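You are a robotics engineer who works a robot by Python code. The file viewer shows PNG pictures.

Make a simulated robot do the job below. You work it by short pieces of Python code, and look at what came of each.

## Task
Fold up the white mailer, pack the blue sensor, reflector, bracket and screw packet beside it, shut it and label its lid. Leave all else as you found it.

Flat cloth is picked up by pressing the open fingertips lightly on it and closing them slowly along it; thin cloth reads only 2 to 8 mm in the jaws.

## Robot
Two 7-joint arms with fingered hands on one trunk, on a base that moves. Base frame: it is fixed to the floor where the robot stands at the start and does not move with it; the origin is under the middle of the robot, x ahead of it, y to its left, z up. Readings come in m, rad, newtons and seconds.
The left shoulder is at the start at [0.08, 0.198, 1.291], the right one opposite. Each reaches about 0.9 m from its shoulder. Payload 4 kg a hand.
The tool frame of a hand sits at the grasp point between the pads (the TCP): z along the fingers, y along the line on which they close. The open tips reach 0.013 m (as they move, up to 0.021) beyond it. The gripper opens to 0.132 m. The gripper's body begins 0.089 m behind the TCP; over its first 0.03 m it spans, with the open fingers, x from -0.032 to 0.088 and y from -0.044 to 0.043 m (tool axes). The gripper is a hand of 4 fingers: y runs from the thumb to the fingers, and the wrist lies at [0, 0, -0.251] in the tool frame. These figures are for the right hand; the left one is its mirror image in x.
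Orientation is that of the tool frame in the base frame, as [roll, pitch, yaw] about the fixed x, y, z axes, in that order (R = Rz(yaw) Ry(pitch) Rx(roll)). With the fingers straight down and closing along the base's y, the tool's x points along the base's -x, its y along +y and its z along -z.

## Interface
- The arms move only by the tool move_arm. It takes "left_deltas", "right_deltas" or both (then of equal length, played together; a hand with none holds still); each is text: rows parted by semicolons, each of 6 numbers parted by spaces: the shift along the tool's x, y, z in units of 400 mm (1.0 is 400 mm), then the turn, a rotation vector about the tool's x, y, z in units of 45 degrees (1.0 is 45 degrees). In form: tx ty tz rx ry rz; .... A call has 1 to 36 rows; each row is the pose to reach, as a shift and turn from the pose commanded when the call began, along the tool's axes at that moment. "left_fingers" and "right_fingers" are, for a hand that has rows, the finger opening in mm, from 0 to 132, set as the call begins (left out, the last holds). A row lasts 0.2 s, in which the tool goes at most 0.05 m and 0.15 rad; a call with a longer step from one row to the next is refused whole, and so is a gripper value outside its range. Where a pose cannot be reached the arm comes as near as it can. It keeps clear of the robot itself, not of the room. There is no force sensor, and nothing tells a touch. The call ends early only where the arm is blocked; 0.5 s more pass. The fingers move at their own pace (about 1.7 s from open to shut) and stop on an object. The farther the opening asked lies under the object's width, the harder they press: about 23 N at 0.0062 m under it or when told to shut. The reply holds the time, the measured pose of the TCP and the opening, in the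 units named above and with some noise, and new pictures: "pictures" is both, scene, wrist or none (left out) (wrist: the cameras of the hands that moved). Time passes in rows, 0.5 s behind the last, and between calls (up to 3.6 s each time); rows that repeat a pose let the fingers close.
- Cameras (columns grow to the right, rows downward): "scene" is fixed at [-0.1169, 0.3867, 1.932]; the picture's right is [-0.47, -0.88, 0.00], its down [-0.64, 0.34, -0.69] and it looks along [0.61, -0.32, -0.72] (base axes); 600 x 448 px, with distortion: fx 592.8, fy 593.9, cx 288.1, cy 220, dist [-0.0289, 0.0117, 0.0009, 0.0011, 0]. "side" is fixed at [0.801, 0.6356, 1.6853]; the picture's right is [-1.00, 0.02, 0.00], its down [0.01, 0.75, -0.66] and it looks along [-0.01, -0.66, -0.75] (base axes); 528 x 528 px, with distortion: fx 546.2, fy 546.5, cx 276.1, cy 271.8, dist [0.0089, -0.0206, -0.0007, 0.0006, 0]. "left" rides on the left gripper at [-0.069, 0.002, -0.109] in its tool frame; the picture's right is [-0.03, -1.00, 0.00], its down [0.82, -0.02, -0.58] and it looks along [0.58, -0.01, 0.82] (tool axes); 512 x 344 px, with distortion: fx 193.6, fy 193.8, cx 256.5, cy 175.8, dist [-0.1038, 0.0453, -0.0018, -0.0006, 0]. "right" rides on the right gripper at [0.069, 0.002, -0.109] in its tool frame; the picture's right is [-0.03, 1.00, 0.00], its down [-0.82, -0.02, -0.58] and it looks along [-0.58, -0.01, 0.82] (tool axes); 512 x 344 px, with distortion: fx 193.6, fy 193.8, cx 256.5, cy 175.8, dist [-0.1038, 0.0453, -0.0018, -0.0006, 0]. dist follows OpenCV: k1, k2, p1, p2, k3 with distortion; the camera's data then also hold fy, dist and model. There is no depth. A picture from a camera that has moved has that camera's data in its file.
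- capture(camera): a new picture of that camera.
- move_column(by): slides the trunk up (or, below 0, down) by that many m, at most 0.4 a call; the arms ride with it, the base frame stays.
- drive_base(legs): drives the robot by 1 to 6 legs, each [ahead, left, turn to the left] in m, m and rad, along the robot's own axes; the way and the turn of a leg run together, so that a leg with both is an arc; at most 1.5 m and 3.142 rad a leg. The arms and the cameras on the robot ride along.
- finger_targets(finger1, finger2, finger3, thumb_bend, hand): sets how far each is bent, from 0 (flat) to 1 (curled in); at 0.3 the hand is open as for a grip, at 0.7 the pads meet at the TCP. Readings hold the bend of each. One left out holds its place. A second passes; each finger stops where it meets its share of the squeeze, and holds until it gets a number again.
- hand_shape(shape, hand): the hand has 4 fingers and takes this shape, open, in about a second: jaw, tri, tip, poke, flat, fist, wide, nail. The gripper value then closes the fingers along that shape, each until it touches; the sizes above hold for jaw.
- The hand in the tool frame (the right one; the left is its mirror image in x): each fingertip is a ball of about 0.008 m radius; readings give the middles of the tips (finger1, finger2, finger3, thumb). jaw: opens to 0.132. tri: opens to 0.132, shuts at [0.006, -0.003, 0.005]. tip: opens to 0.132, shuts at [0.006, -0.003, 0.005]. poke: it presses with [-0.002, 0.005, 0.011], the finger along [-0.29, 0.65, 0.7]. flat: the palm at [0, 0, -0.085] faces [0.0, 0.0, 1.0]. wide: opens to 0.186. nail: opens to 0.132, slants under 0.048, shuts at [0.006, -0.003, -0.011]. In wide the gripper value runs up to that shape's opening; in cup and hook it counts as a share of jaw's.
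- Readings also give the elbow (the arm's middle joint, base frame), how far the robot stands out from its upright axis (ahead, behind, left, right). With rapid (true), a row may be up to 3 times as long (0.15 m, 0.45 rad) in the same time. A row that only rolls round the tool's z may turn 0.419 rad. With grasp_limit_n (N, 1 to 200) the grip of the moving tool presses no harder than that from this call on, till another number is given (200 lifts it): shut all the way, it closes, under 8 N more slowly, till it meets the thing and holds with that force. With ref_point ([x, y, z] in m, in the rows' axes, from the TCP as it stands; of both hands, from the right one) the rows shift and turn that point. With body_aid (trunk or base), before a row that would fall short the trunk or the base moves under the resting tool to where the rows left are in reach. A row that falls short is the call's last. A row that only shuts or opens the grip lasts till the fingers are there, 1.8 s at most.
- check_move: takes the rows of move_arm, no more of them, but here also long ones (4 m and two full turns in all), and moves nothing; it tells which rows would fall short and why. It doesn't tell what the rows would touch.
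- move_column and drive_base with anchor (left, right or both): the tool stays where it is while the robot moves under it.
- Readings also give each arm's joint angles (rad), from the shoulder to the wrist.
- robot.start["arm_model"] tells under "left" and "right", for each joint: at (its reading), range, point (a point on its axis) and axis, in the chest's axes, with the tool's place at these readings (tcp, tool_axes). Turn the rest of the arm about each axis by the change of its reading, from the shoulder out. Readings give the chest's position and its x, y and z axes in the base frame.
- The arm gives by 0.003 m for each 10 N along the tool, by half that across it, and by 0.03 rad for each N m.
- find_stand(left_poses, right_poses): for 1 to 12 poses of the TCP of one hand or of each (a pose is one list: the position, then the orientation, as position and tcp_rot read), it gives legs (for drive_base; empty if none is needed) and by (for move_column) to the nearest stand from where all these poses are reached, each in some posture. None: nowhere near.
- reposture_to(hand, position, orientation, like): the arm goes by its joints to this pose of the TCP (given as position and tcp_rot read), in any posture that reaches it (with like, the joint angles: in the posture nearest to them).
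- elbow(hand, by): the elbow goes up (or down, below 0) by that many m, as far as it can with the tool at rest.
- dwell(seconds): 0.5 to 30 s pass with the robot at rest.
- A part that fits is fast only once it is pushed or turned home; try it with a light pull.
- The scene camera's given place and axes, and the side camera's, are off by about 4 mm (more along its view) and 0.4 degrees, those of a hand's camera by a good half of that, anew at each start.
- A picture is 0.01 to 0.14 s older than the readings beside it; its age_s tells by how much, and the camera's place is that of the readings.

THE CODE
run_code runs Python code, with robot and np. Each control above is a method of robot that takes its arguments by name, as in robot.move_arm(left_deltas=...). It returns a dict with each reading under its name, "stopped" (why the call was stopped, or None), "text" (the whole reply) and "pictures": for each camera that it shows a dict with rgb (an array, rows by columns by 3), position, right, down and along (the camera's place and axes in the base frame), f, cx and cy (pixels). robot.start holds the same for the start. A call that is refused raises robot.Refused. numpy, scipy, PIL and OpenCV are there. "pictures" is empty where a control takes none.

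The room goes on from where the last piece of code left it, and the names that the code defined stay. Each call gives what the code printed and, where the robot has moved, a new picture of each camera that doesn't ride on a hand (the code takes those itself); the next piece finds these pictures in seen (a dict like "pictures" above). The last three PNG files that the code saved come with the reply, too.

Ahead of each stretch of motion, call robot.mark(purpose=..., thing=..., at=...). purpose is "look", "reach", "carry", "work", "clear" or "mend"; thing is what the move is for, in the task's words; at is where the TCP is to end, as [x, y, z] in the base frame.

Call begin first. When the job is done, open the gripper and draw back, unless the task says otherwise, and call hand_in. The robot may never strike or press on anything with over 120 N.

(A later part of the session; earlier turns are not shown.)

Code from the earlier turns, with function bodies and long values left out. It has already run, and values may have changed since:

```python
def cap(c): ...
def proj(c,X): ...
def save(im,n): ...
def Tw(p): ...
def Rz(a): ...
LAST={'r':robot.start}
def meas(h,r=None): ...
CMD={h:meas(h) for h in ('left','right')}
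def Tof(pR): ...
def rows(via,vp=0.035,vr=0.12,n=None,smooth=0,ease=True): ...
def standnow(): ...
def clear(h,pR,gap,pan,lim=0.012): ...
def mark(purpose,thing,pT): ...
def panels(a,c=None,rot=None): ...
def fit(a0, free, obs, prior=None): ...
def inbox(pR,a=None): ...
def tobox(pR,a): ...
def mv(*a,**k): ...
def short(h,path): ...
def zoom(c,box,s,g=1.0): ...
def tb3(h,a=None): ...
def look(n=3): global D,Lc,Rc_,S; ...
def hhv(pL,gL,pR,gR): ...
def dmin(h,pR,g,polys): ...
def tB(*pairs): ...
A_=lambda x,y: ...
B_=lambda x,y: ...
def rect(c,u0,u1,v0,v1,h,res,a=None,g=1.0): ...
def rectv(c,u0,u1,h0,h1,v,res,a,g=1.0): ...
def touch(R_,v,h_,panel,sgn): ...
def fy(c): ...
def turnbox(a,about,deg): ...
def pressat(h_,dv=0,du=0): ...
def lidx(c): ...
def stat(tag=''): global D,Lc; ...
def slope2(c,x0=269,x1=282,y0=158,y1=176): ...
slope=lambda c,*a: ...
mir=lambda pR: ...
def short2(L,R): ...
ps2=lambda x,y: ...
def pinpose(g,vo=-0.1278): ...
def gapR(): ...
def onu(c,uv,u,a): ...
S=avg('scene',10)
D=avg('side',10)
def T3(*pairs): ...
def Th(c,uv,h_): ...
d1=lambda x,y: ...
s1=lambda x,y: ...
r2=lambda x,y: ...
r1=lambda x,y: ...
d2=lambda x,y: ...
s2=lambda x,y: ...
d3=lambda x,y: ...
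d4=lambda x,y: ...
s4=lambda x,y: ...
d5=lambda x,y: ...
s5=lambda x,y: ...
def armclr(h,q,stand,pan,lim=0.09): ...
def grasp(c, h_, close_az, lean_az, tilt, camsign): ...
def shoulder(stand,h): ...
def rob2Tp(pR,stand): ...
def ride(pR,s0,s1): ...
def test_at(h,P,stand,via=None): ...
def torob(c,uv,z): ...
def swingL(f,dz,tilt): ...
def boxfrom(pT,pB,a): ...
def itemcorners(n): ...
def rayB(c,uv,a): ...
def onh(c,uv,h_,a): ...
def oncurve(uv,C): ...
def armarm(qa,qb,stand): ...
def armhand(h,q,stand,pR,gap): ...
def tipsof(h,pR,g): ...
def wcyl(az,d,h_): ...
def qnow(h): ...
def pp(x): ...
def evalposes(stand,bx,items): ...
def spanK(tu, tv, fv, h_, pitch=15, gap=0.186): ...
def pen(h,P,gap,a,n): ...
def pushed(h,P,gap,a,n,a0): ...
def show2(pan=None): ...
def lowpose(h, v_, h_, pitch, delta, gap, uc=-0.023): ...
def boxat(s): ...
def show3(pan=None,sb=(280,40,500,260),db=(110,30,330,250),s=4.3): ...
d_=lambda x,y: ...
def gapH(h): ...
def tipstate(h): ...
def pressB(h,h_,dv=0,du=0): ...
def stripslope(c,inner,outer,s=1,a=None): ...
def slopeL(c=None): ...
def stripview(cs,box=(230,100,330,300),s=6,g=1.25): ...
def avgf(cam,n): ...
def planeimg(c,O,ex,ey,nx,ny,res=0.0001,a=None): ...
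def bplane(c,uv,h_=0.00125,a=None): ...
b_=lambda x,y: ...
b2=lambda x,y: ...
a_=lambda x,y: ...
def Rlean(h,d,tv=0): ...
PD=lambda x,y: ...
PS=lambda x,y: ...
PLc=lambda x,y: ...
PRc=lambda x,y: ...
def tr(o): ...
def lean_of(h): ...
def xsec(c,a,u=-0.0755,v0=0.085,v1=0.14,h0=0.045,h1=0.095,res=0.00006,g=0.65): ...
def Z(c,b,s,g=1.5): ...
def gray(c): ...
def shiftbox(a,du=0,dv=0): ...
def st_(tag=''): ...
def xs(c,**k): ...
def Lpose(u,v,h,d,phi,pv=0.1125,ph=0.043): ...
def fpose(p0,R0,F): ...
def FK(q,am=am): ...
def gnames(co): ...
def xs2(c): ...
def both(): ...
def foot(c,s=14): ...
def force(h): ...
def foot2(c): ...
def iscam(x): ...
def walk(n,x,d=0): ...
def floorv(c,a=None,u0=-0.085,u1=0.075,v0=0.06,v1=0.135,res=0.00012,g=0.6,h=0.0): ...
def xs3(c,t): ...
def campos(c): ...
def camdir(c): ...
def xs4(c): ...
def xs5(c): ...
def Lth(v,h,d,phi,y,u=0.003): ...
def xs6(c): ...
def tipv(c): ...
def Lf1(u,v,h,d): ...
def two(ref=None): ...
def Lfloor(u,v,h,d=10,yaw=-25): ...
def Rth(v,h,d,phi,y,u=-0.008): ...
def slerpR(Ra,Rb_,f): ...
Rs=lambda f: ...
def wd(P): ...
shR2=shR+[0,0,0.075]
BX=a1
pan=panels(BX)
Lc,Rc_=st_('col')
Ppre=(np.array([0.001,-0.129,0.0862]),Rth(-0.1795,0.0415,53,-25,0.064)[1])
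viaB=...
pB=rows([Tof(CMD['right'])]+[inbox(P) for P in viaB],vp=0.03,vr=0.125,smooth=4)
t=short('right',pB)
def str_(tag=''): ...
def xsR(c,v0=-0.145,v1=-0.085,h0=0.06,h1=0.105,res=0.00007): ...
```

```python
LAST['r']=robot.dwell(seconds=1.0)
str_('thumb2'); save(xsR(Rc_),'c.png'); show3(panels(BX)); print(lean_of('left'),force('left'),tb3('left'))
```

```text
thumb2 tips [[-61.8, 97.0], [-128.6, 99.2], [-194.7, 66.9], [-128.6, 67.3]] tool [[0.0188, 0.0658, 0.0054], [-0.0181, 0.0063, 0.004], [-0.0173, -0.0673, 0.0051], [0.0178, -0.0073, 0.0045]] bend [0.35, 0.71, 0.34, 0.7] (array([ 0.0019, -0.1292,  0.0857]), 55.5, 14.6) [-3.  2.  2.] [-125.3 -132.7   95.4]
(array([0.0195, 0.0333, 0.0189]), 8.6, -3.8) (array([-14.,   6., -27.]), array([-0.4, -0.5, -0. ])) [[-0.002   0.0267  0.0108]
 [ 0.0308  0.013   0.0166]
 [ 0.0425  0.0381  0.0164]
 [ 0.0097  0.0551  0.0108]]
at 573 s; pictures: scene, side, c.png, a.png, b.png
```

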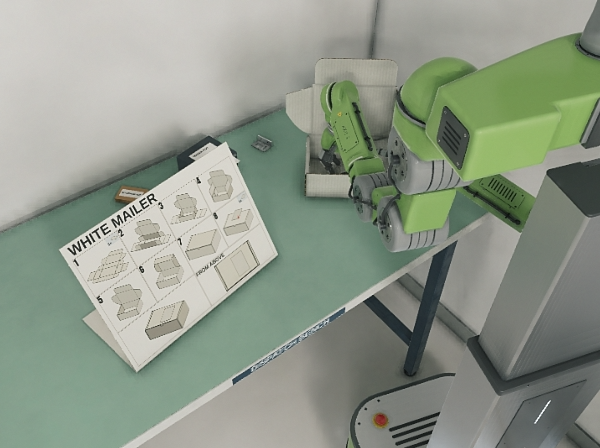

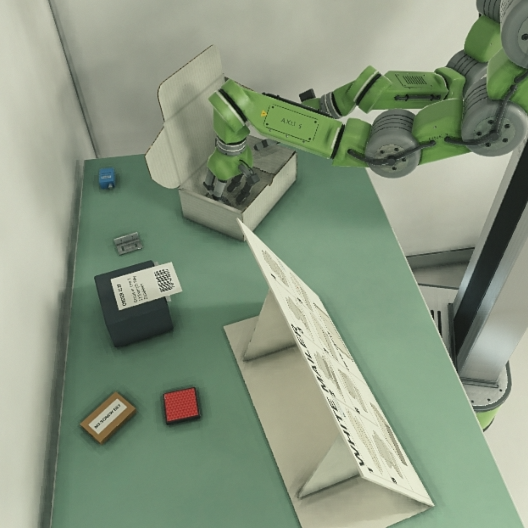

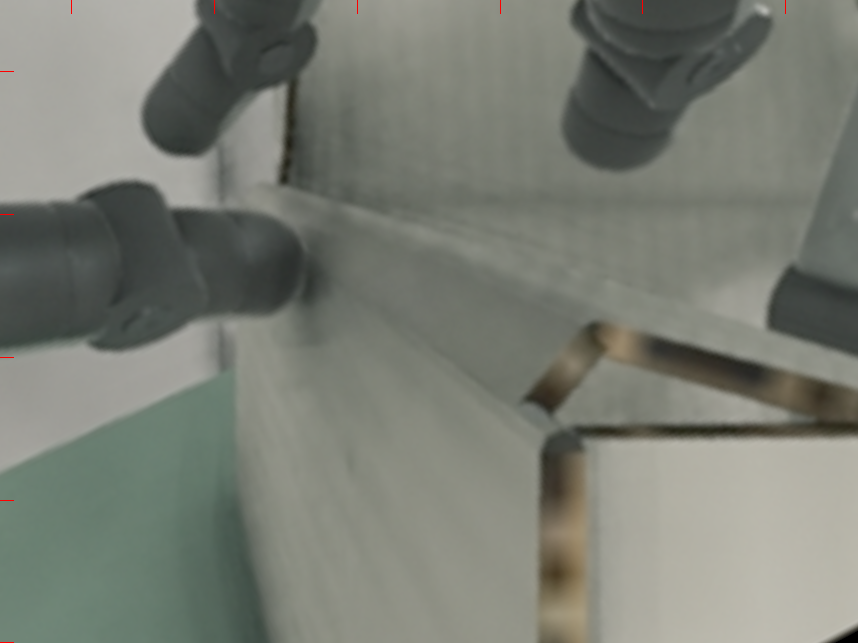

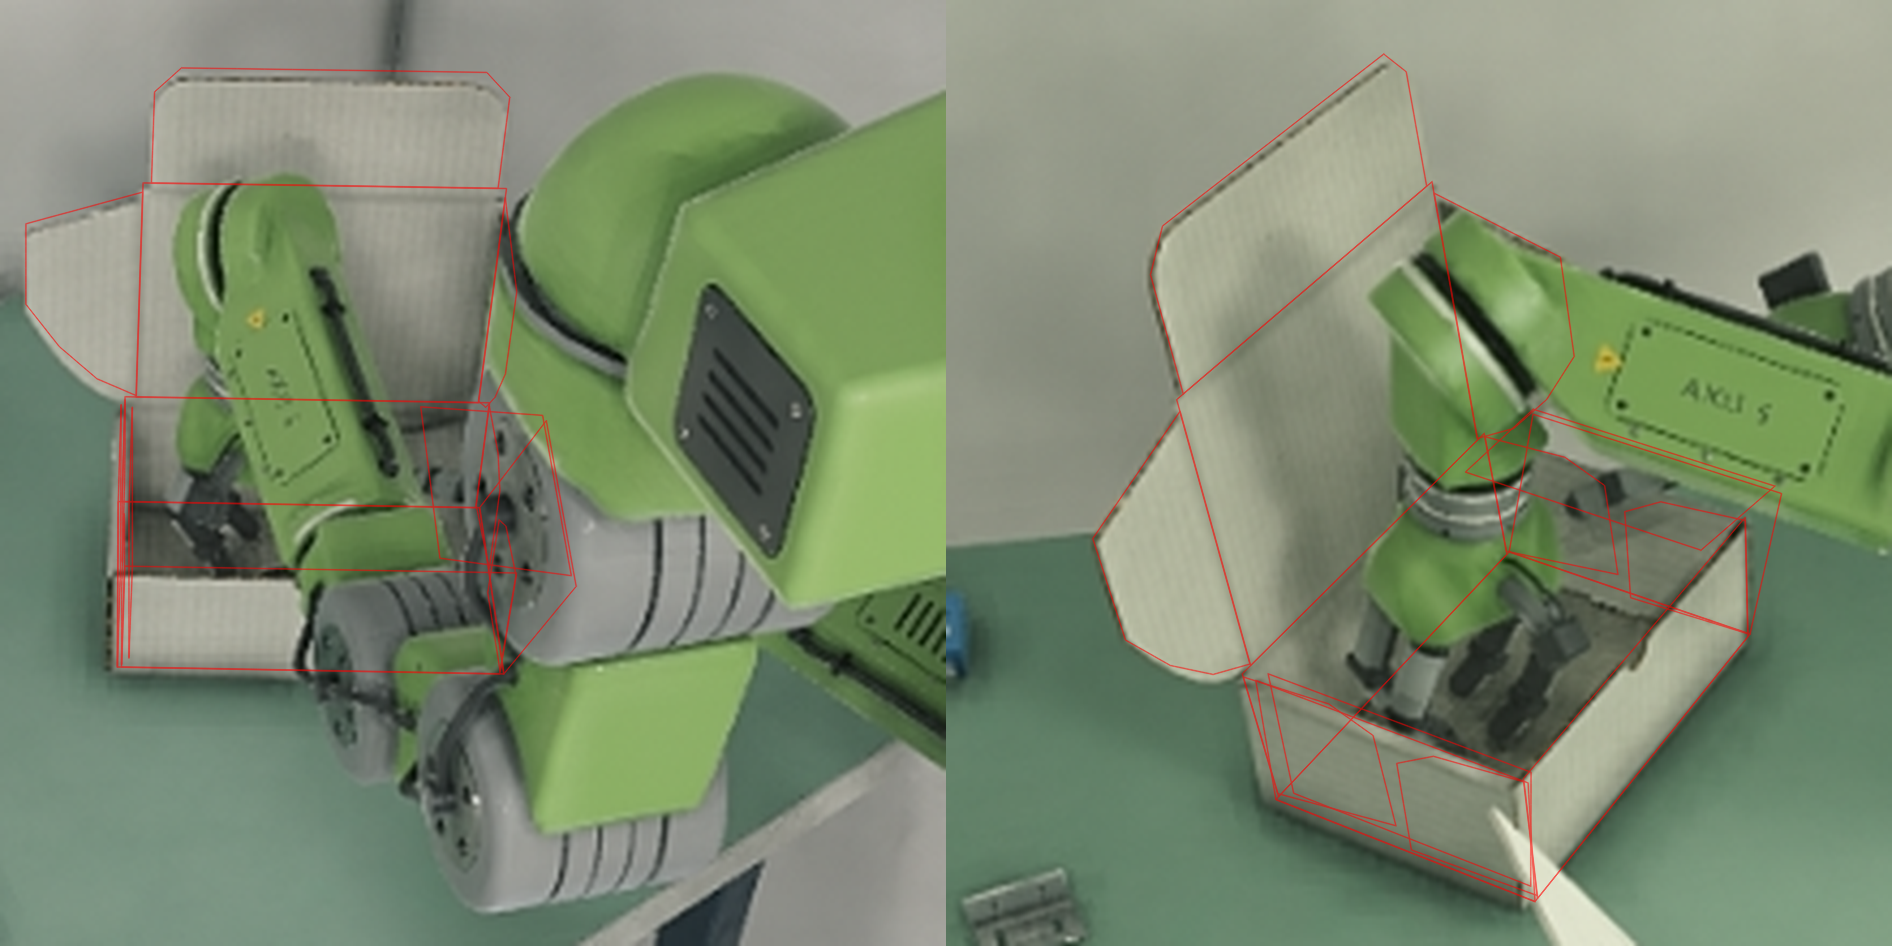

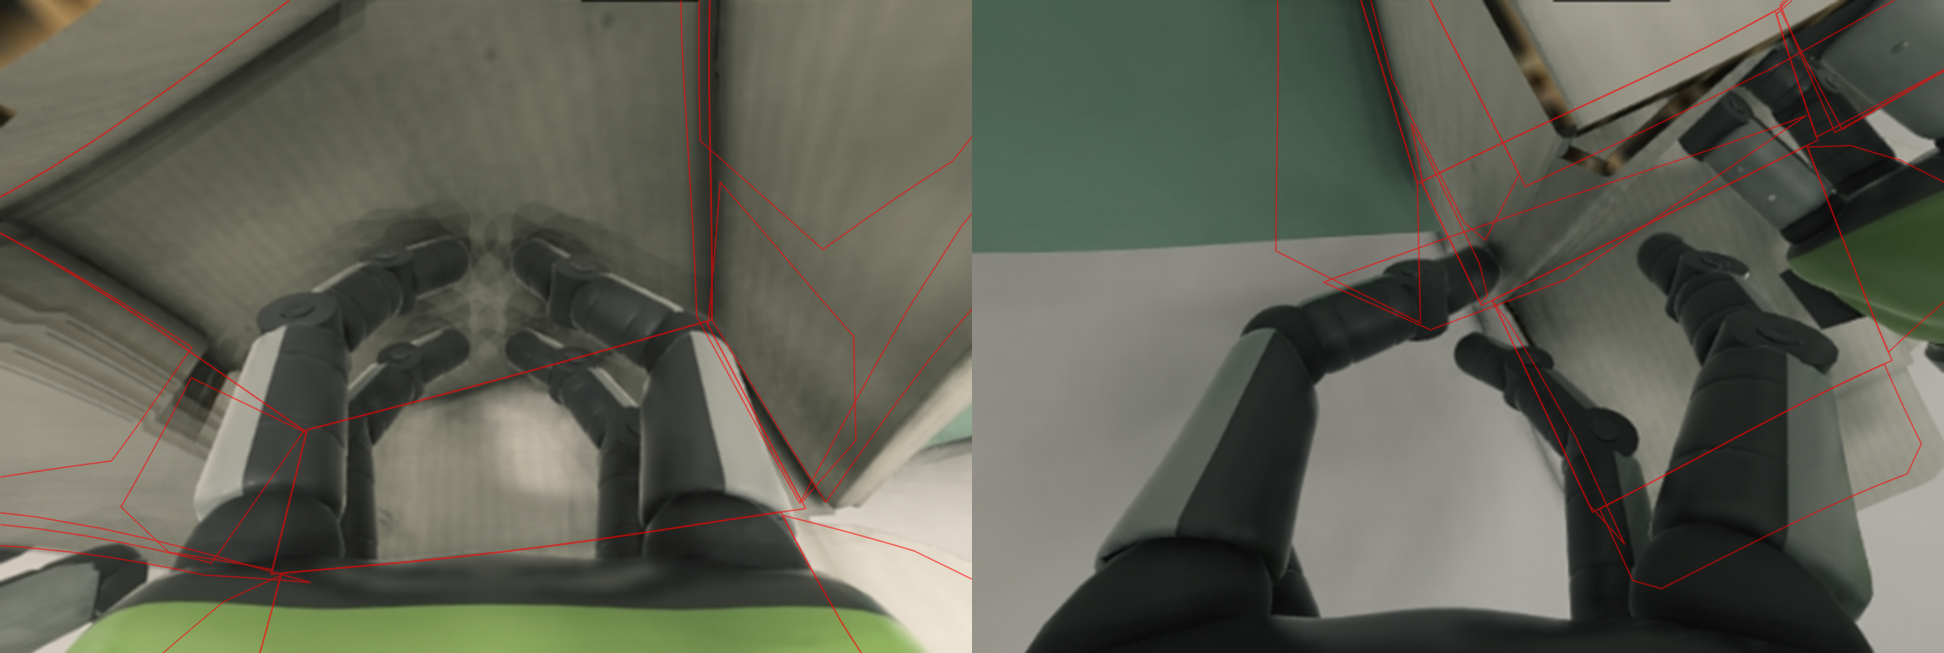

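```python
ims=[cap('right') for i in range(3)]
print([i.get('age_s') for i in ims])
LAST['r']=robot.dwell(seconds=0.5); print(LAST['r']['clock'],LAST['r']['right_fingertips'],LAST['r']['right_bend'])
ims+=[cap('right') for i in range(3)]
save(np.vstack([np.hstack([zoom(c,(100,40,400,240),2) for c in ims[i:i+3]]) for i in (0,3)]),'a.png')
```

```text
[0.037, 0.037, 0.037]
574.0 [[0.0188, 0.0658, 0.0054], [-0.0181, 0.0063, 0.004], [-0.0173, -0.0673, 0.0051], [0.0197, -0.0259, 0.0092]] [0.35, 0.71, 0.34, 0.64]
at 574 s; pictures: scene, side, a.png
```

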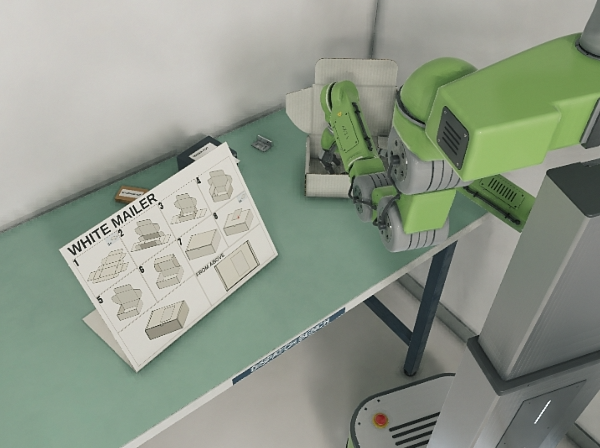

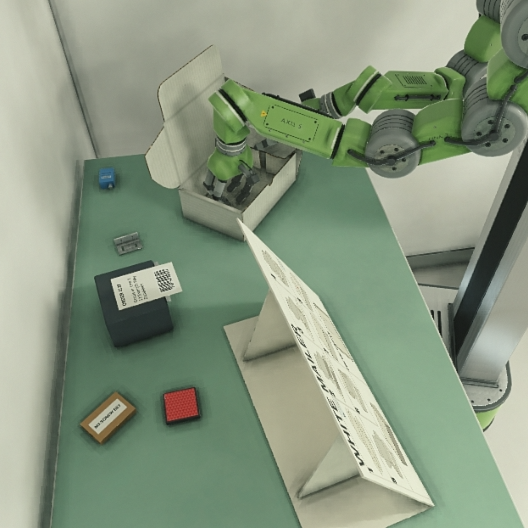

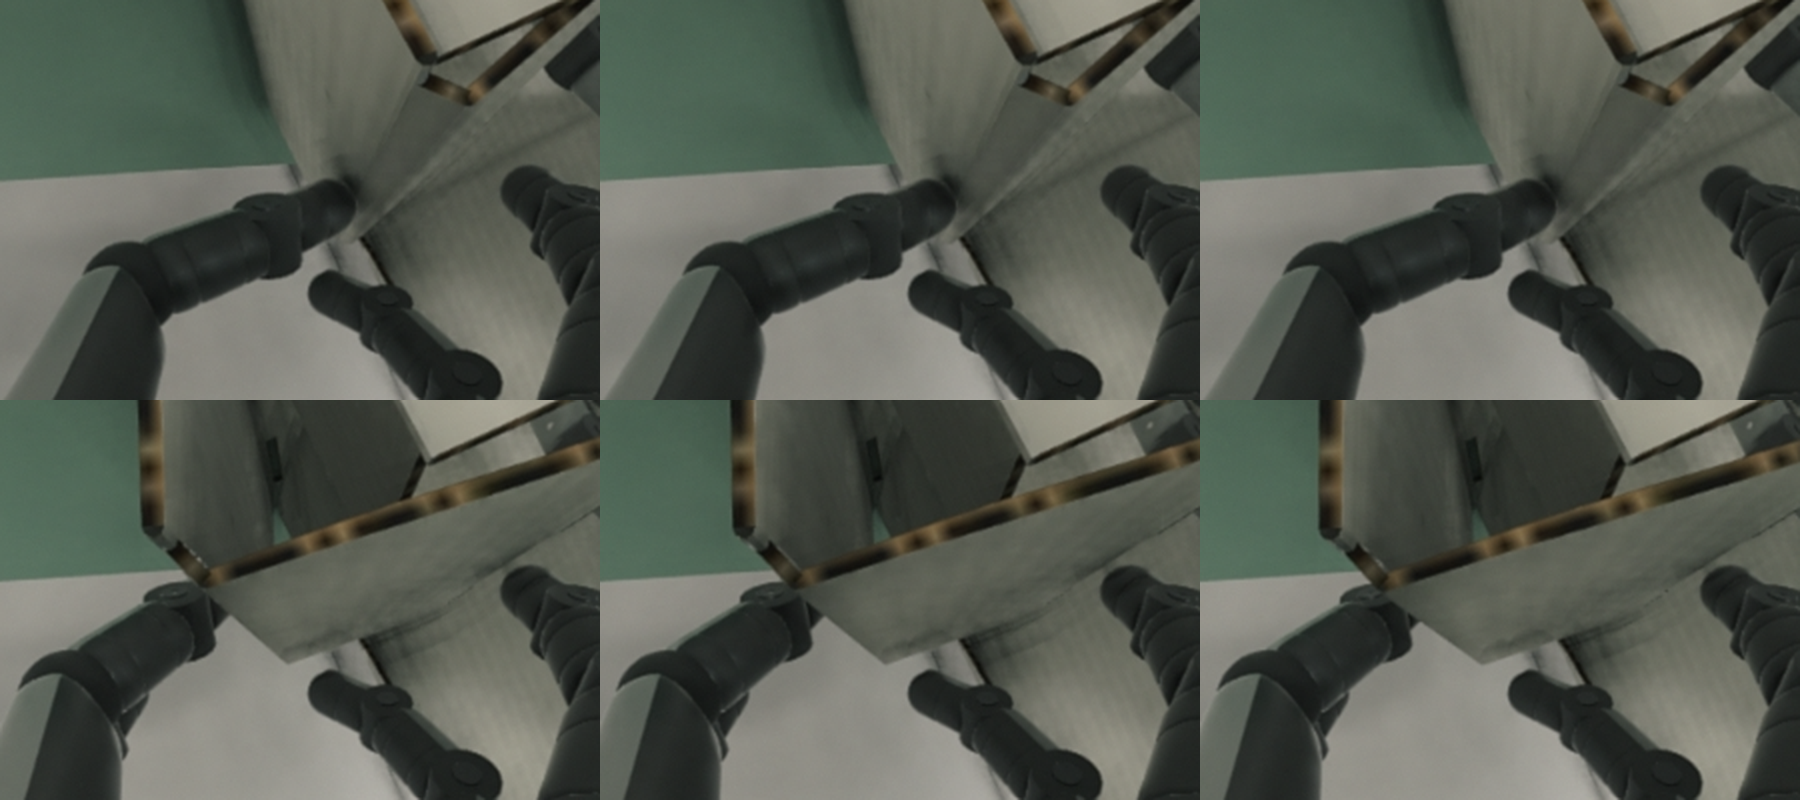

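```python
mark('mend','white mailer: right thumb steadied',Tof(CMD['right'])[0])
LAST['r']=robot.finger_targets(finger3=0.36,hand='right'); print(LAST['r']['clock'],LAST['r']['right_fingertips'],LAST['r']['right_bend'])
ims=[cap('right')]
for i in range(2):
    LAST['r']=robot.dwell(seconds=0.5); print(LAST['r']['clock'],LAST['r']['right_fingertips'][3],LAST['r']['right_bend']); ims.append(cap('right'))
save(np.hstack([zoom(c,(100,40,400,240),2) for c in ims]),'a.png')
```

```text
575.4 [[0.0188, 0.0658, 0.0054], [-0.0181, 0.0063, 0.004], [-0.018, -0.0643, 0.0055], [0.0188, -0.0223, 0.0098]] [0.35, 0.71, 0.36, 0.66]
576.0 [0.0189, 0.0038, -0.0019] [0.35, 0.71, 0.36, 0.76]
576.7 [0.0176, -0.0226, 0.0089] [0.35, 0.71, 0.36, 0.66]
at 577 s; pictures: scene, side, a.png
```

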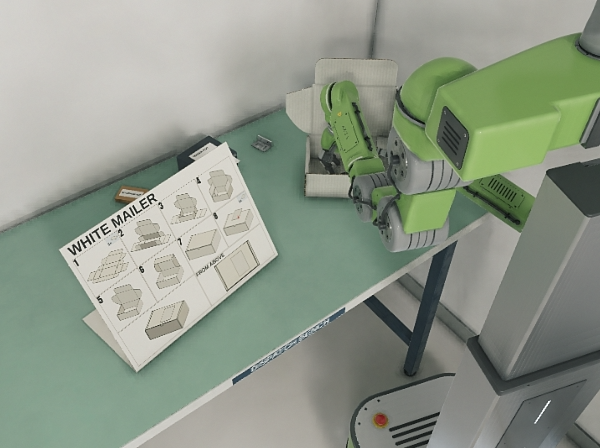

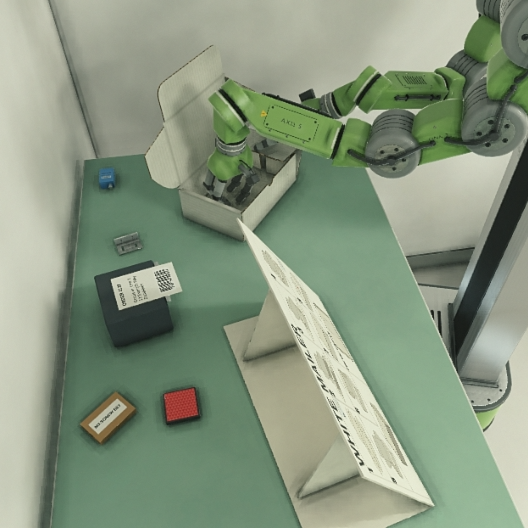

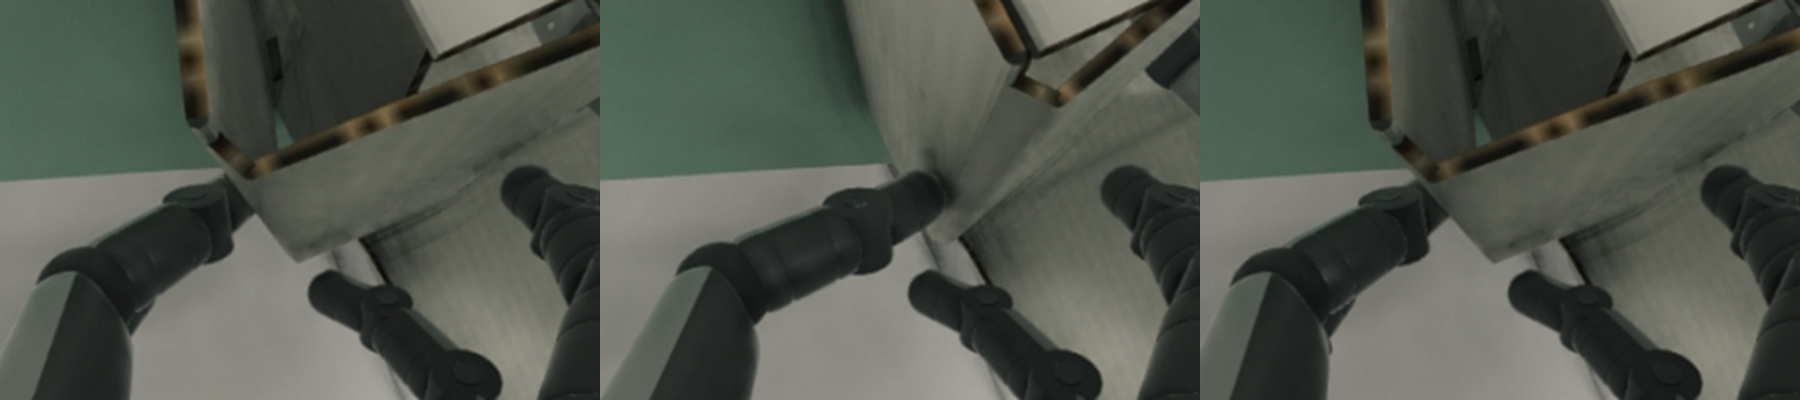

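```python
pm,Rm_=meas('left'); CMD['left']=(pm-[0,0,0.0015],CMD['left'][1])
PL=Tof(CMD['left']); PL=(PL[0]-[0,0,0.0055],PL[1])
mv(L=[PL])
print(lean_of('left'),force('left'),LAST['r']['right_fingertips'][3])
LAST['r']=robot.finger_targets(thumb_bend=0.79,hand='right'); print(LAST['r']['clock'],LAST['r']['right_fingertips'],LAST['r']['right_bend'])
ims=[cap('right')]
for i in range(2):
    LAST['r']=robot.dwell(seconds=0.5); print(LAST['r']['clock'],LAST['r']['right_fingertips'][3],LAST['r']['right_bend']); ims.append(cap('right'))
save(np.hstack([zoom(c,(100,40,400,240),2) for c in ims]),'a.png')
```

```text
TEXT ["left joints allow a turn about the tool's z of: [1.396, -4.712]"]
rows 1 clock 577.9
left T [ 0.2211 -0.0221  0.0183] err mm [-1.4  1.6  7.4] deg [ 0.7 -0.   0. ] open 0.0145 q [-0.101, 0.122, 0.74, 0.922, 0.777, -2.028, -1.56]
(array([0.0176, 0.0342, 0.0183]), 8.7, -3.7) (array([ 10.,  -0., -24.]), array([-0.5, -0.4, -0. ])) [0.0164, -0.0255, 0.0094]
579.2 [[0.0188, 0.0658, 0.0054], [-0.0181, 0.0063, 0.004], [-0.018, -0.0643, 0.0055], [0.0203, -0.0081, 0.0043]] [0.35, 0.71, 0.36, 0.69]
579.8 [0.0203, -0.0073, 0.0038] [0.35, 0.71, 0.36, 0.69]
580.3 [0.0194, -0.0078, 0.0044] [0.35, 0.71, 0.36, 0.69]
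at 580 s; pictures: scene, side, a.png
```

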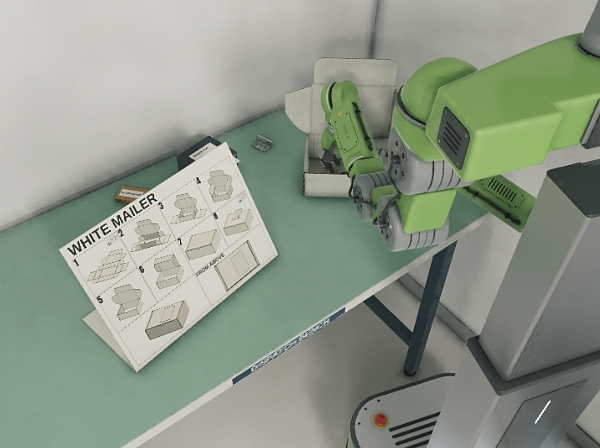

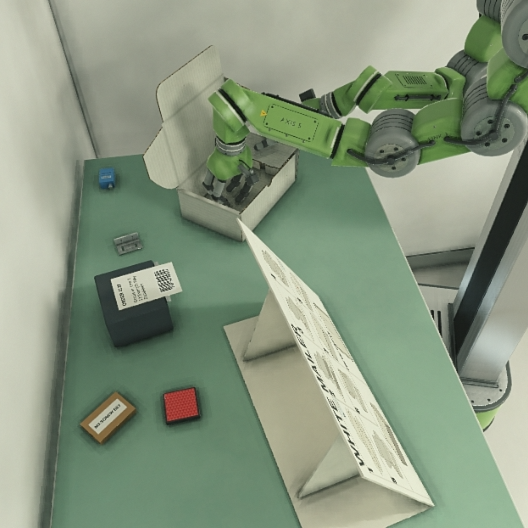

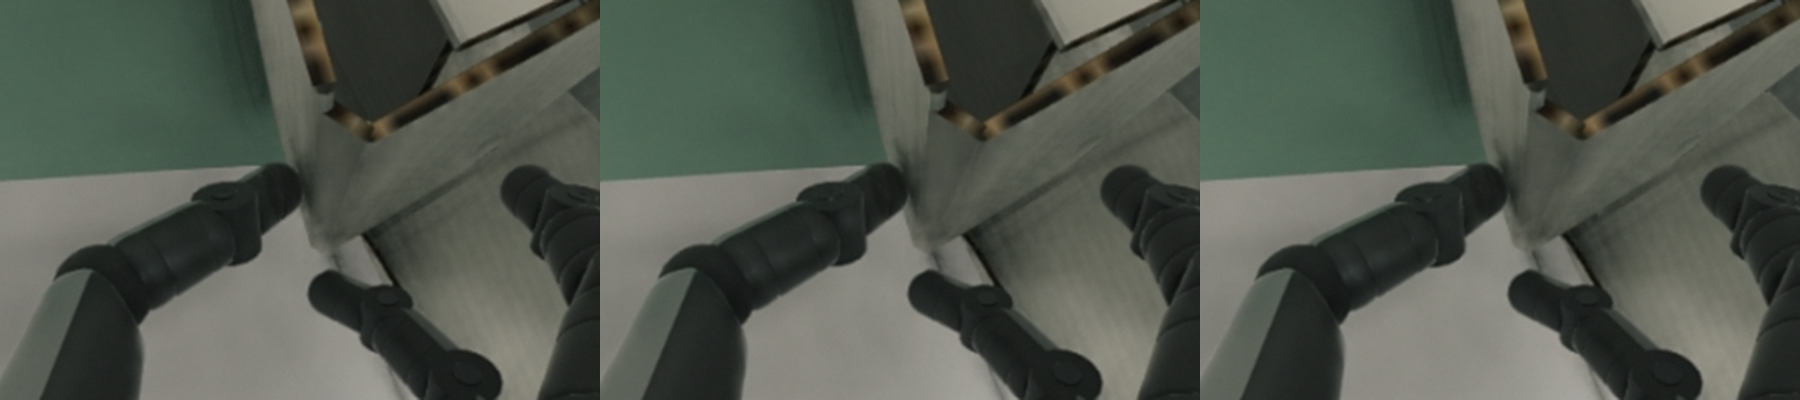

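```python
str_('steady'); save(xsR(Rc_,-0.135,-0.075),'c.png'); show3(); print(np.round(tb3('left')*1000,1).tolist())
```

```text
steady tips [[-60.8, 96.0], [-127.6, 98.1], [-191.1, 67.3], [-127.5, 64.9]] tool [[0.0188, 0.0658, 0.0054], [-0.0181, 0.0063, 0.004], [-0.018, -0.0643, 0.0055], [0.0194, -0.0078, 0.0044]] bend [0.35, 0.71, 0.36, 0.69] (array([ 0.0017, -0.1281,  0.0846]), 55.5, 14.7) [-0. -4.  8.] [-125.5 -132.6   95.6]
[[-0.1, 27.8, 10.7], [32.0, 13.4, 16.2], [43.7, 38.4, 16.2], [11.8, 54.3, 11.1]]
at 580 s; pictures: c.png, a.png, b.png
```

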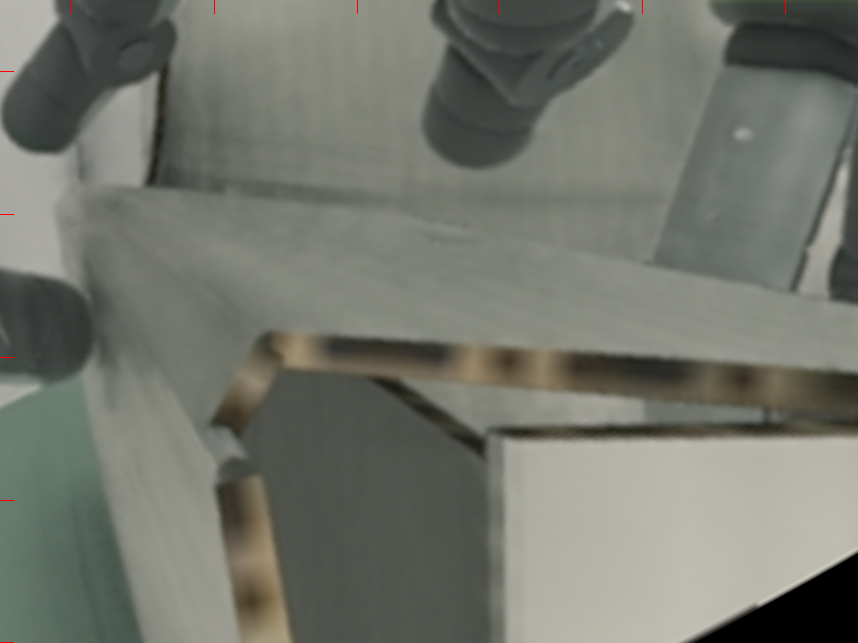

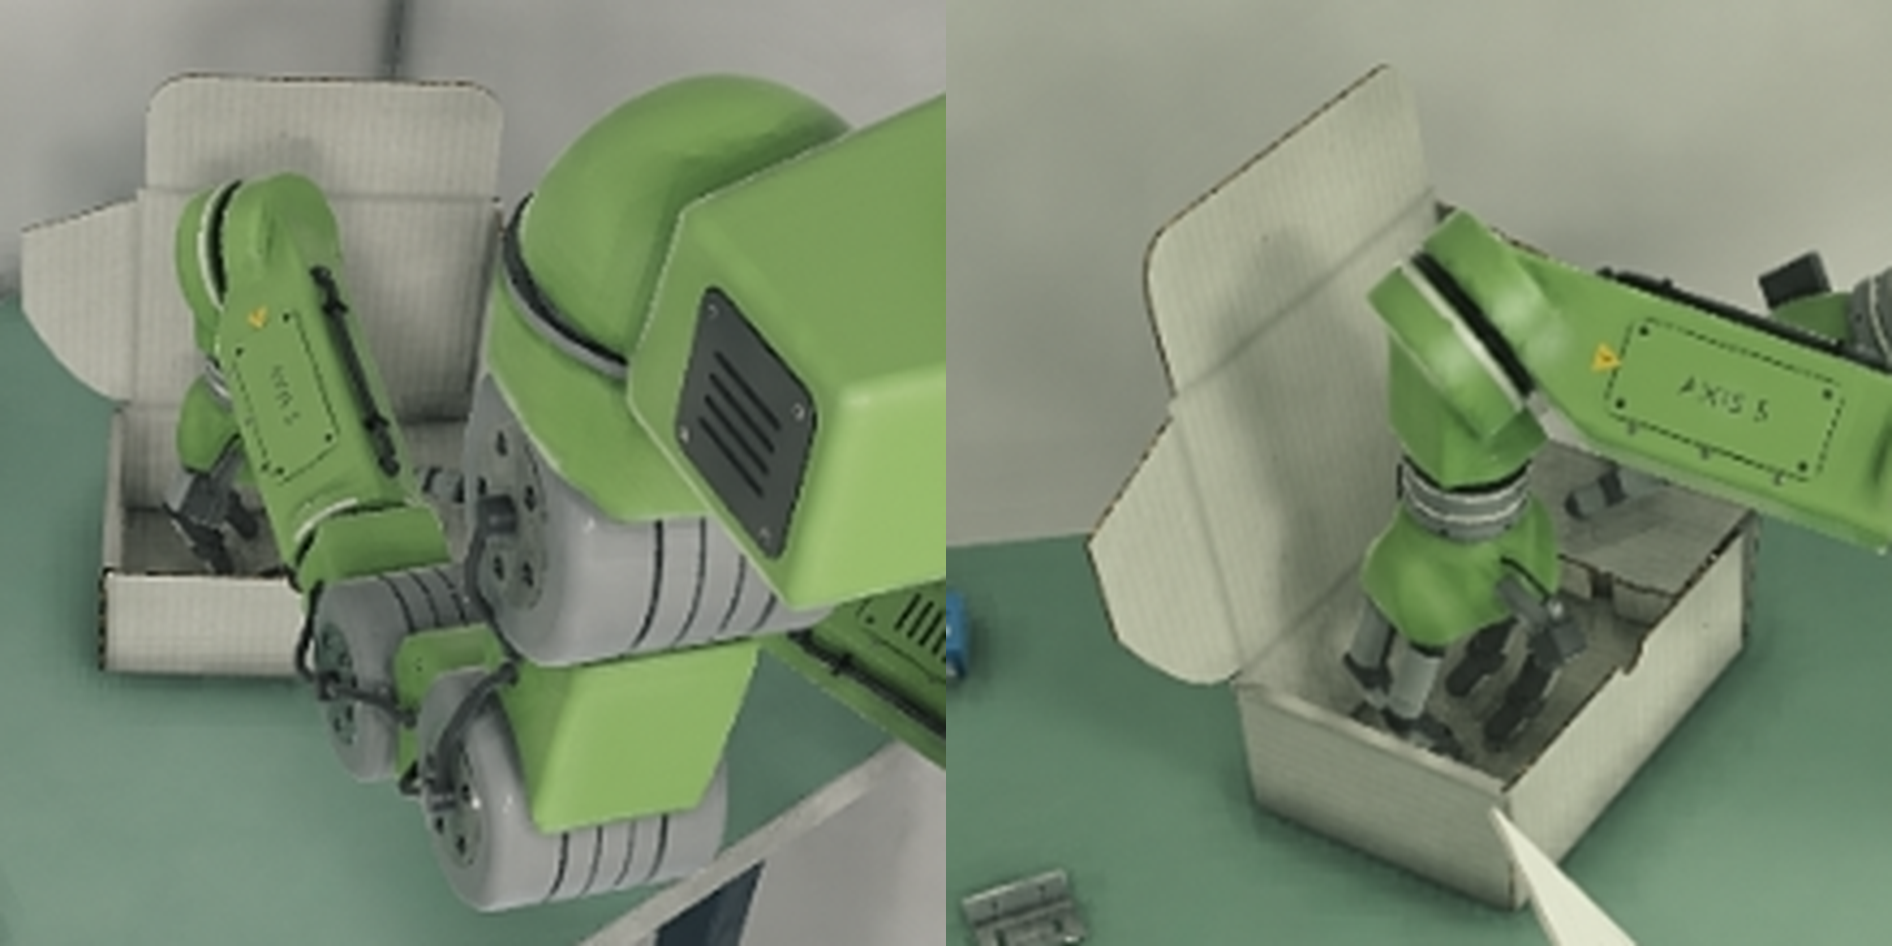

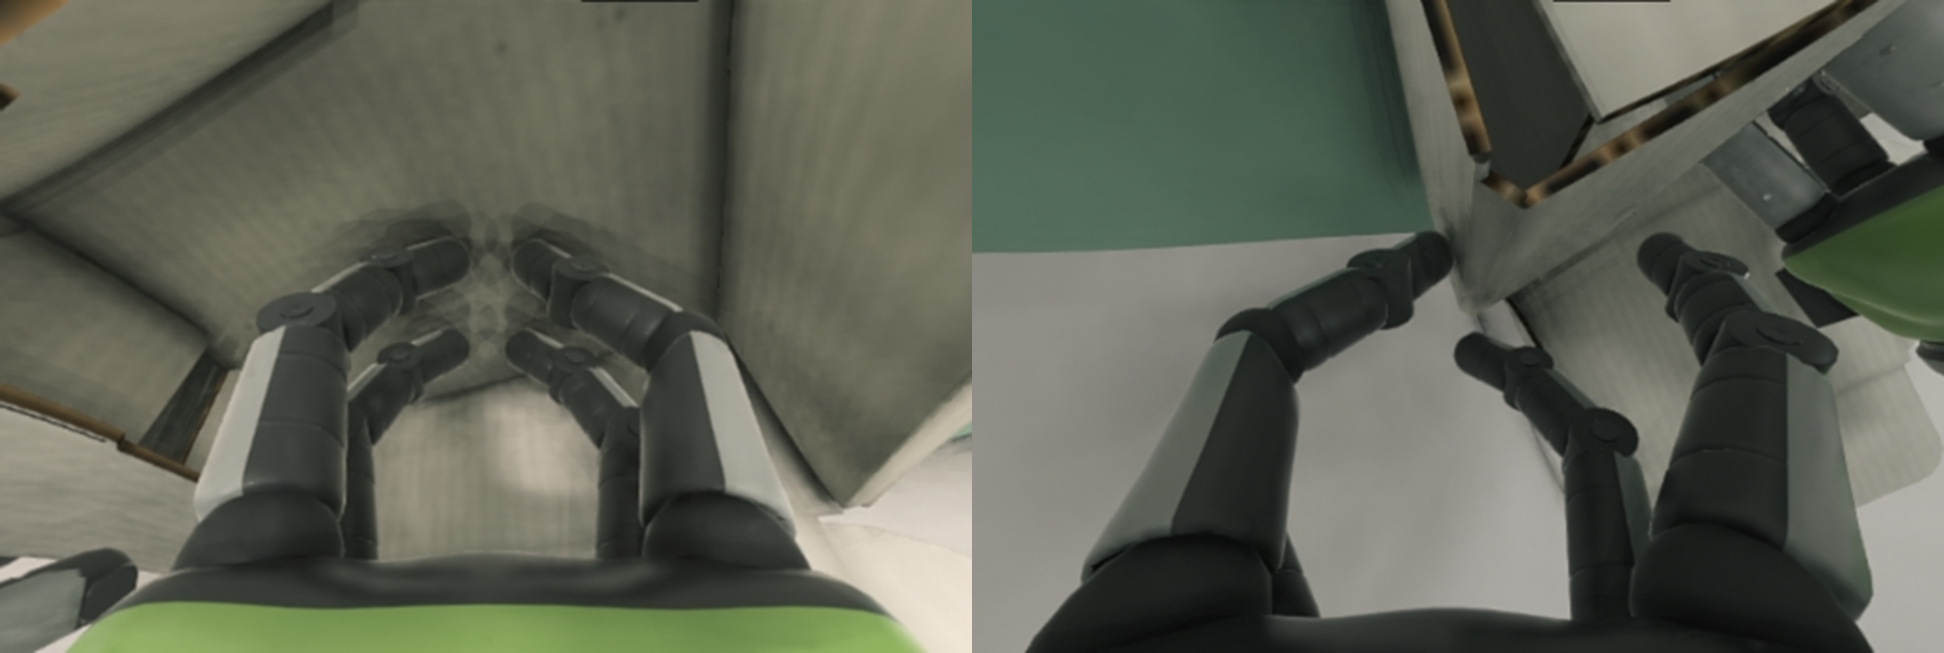

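```python
def Pc(x,y,v0=-0.135,h1=0.105,res=0.00007,u=-0.074):
    return proj(Rc_,Tw(inbox((np.array([u,v0+x*res,h1-y*res]),np.eye(3)))[0]))[0]
a0=shiftbox(BX,0,0.014); a0.update(oR=78)
obs=[(Rc_,Pc(493,435),'F',(-0.1565,-0.1155)),(Rc_,Pc(800,428),'F',(-0.1565,-0.1),(-0.1565,0.1)),(Rc_,Pc(495,620),'F',(-0.1565,-0.1155),(-0.0775,-0.1155)),
 (Rc_,Pc(236,470),'oR',(-0.0775,-0.197)),(Rc_,Pc(266,630),'oR',(-0.0775,-0.197),(-0.0775,-0.1175)),(Rc_,Pc(70,215),'oR',(0.0775,-0.197)),
 (Rc_,Pc(800,388),'iR',(-0.075,-0.204),(-0.071,-0.282)),(Rc_,Pc(160,150),'lid',(0.156,-0.108),(0.304,-0.108)),
 (Lc,PLc(727,60),'base',(-0.07,0.110,0.00125),(0.07,0.110,0.00125)),(Lc,PLc(718,290),'base',(-0.07,0.110,0.00125),(0.07,0.110,0.00125)),
 (Lc,PLc(8,213),'base',(-0.076,-0.114,0.00125)),(Lc,PLc(335,5),'base',(-0.076,-0.1,0.00125),(-0.076,0.1,0.00125)),(Lc,PLc(200,332),'base',(-0.07,-0.114,0.00125),(0.07,-0.114,0.00125)),(Lc,PLc(470,388),'base',(0.076,-0.1,0.00125),(0.076,0.1,0.00125)),
 (Lc,PLc(160,463),'iR',(-0.071,-0.282),(0.071,-0.282)),
 (S,PS(139,191),'lid',(0.304,0.108)),(D,PD(1171,402),'lid',(0.304,0.108)),(D,PD(1432,186),'lid',(0.304,-0.108))]
a1=fit(a0,['cu','cv','rot','oR','iR','F','B','lid'],obs)
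print(Rz(-BX['rot'])@[a1['cu']-BX['cu'],a1['cv']-BX['cv'],0], a1['rot']-BX['rot'])
BXp=BX; BX=a1
for o,i in ((78,a1['iR']),(84,108),(90,108),(90,115),(90,125),(86,115)):
    pn=panels({**BX,'oR':o,'iR':i}); print(o,i,np.round(tobox((pn['iR'][2],np.eye(3)),BX)[0],4),clear('left',Tof(meas('left')),0.0145,{'iR':pn['iR']},0.03))
show3(panels(BX)); print(np.round(tb3('right')*1000,1).tolist(),lean_of('right'))
```

```text
{'cu': (0.1952, 0.0008), 'cv': (-0.0304, 0.0008), 'rot': (-41.432, 0.3407), 'oR': (78.2857, 0.7732), 'iR': (108.0033, 1.1342), 'F': (87.82, 1.3751), 'B': (90.2565, 6.1834), 'lid': (-7.4577, 9.769)} rms 1.32 max 3.79
[0.0032 0.0112 0.    ] -1.3071856644504862
78 108.00334036283294 [ 0.071  -0.0518  0.0748] ['iR/fing 23', 'table/tip 5']
84 108 [ 0.071  -0.0443  0.0675] ['iR/fing 15', 'table/tip 5']
90 108 [ 0.071  -0.0377  0.0595] ['iR/fing 10', 'table/tip 5']
90 115 [ 0.071  -0.0409  0.0503] ['iR/fing 16', 'table/tip 5']
90 125 [ 0.071  -0.0474  0.038 ] ['iR/fing 26', 'table/tip 5']
86 115 [ 0.071  -0.0446  0.0555] ['iR/fing 18', 'table/tip 5']
[[-6.7, -72.1, 96.0], [15.8, -138.4, 98.1], [18.1, -201.9, 67.3], [-6.6, -138.9, 64.9]] (array([ 0.0017, -0.1393,  0.0846]), 55.3, 15.8)
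at 580 s; pictures: a.png, b.png
```

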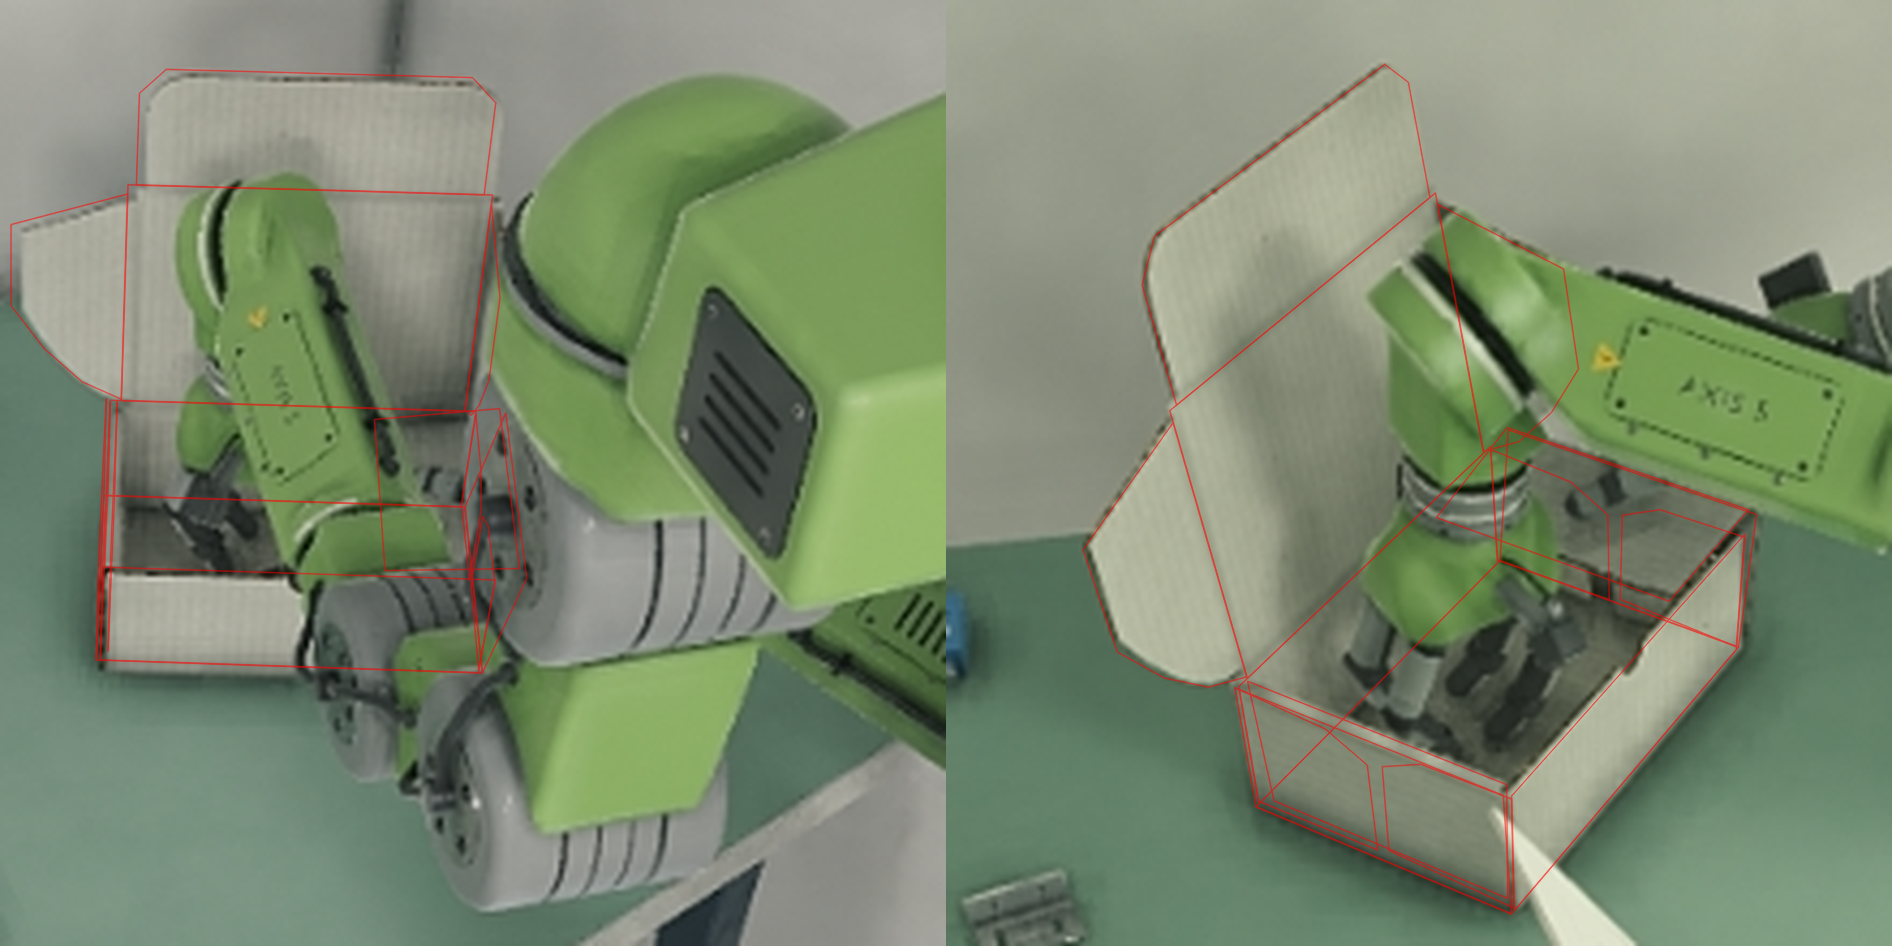

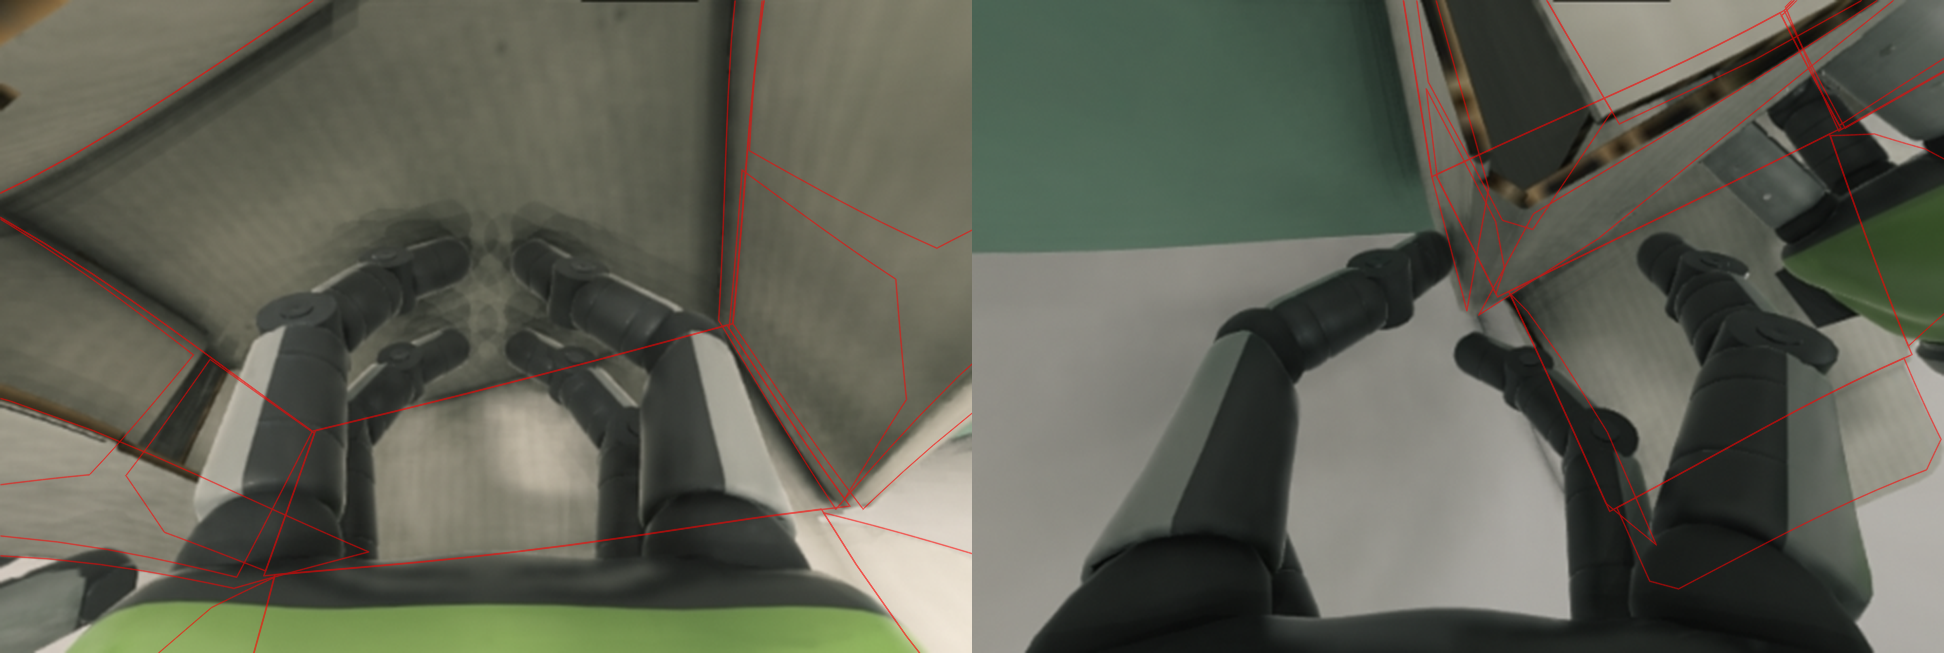

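```python
via=[Rth(-0.1285,0.066,53,-22,0.0078,-0.005),Rth(-0.1268,0.066,53,-12,0.0078,-0.004),Rth(-0.1262,0.066,54,0,0.0078,-0.003)]
print([np.round(P[0],4) for P in via])
path=rows([Tof(CMD['right'])]+[inbox(P) for P in via],vp=0.008,vr=0.1,smooth=2)
print(len(path),short('right',path))
mark('work','white mailer: right side wall rolled over the ears',path[-1][0])
mv(R=path)
def tipR(c): return Z(c,(212,130,312,210),9,1.3)[::-1]
def footL(c): return Z(c,(0,95,150,215),6,1.7)
def twoR():
    save(np.hstack([tipR(Rc_),xsec(Rc_,BX,u=-0.074,v0=-0.135,v1=-0.09,h0=0.060,h1=0.096,res=0.00005)[:720]]),'a.png'); save(np.hstack([footL(Lc),zoom(D,(215,125,305,197),10,1.3)]),'b.png')
str_('level'); twoR()
```

```text
[array([ 0.0018, -0.1278,  0.085 ]), array([ 0.0028, -0.1228,  0.0846]), array([ 0.0035, -0.1184,  0.0835])]
7 every row is in reach
TEXT ["right joints allow a turn about the tool's z of: [2.967, -2.967]"]
rows 7 clock 582.4
right T [ 0.1201 -0.1222  0.0842] err mm [ 0.6 -0.7  0.7] deg [-0.1  0.1 -0.1] open 0.059 q [-0.805, -0.192, 0.569, 1.494, -0.316, -1.738, 0.054]
level tips [[-51.1, 65.7], [-112.3, 96.5], [-182.9, 95.7], [-126.4, 65.9]] tool [[0.0185, 0.0675, 0.0058], [-0.0181, 0.0063, 0.004], [-0.018, -0.0643, 0.0055], [0.0194, -0.0078, 0.0044]] bend [0.34, 0.71, 0.36, 0.69] (array([ 0.0044, -0.1186,  0.0842]), 54.0, -0.1) [-5.  1. -5.] [-124.3 -118.1   92.9]
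at 582 s; pictures: scene, side, a.png, b.png
```

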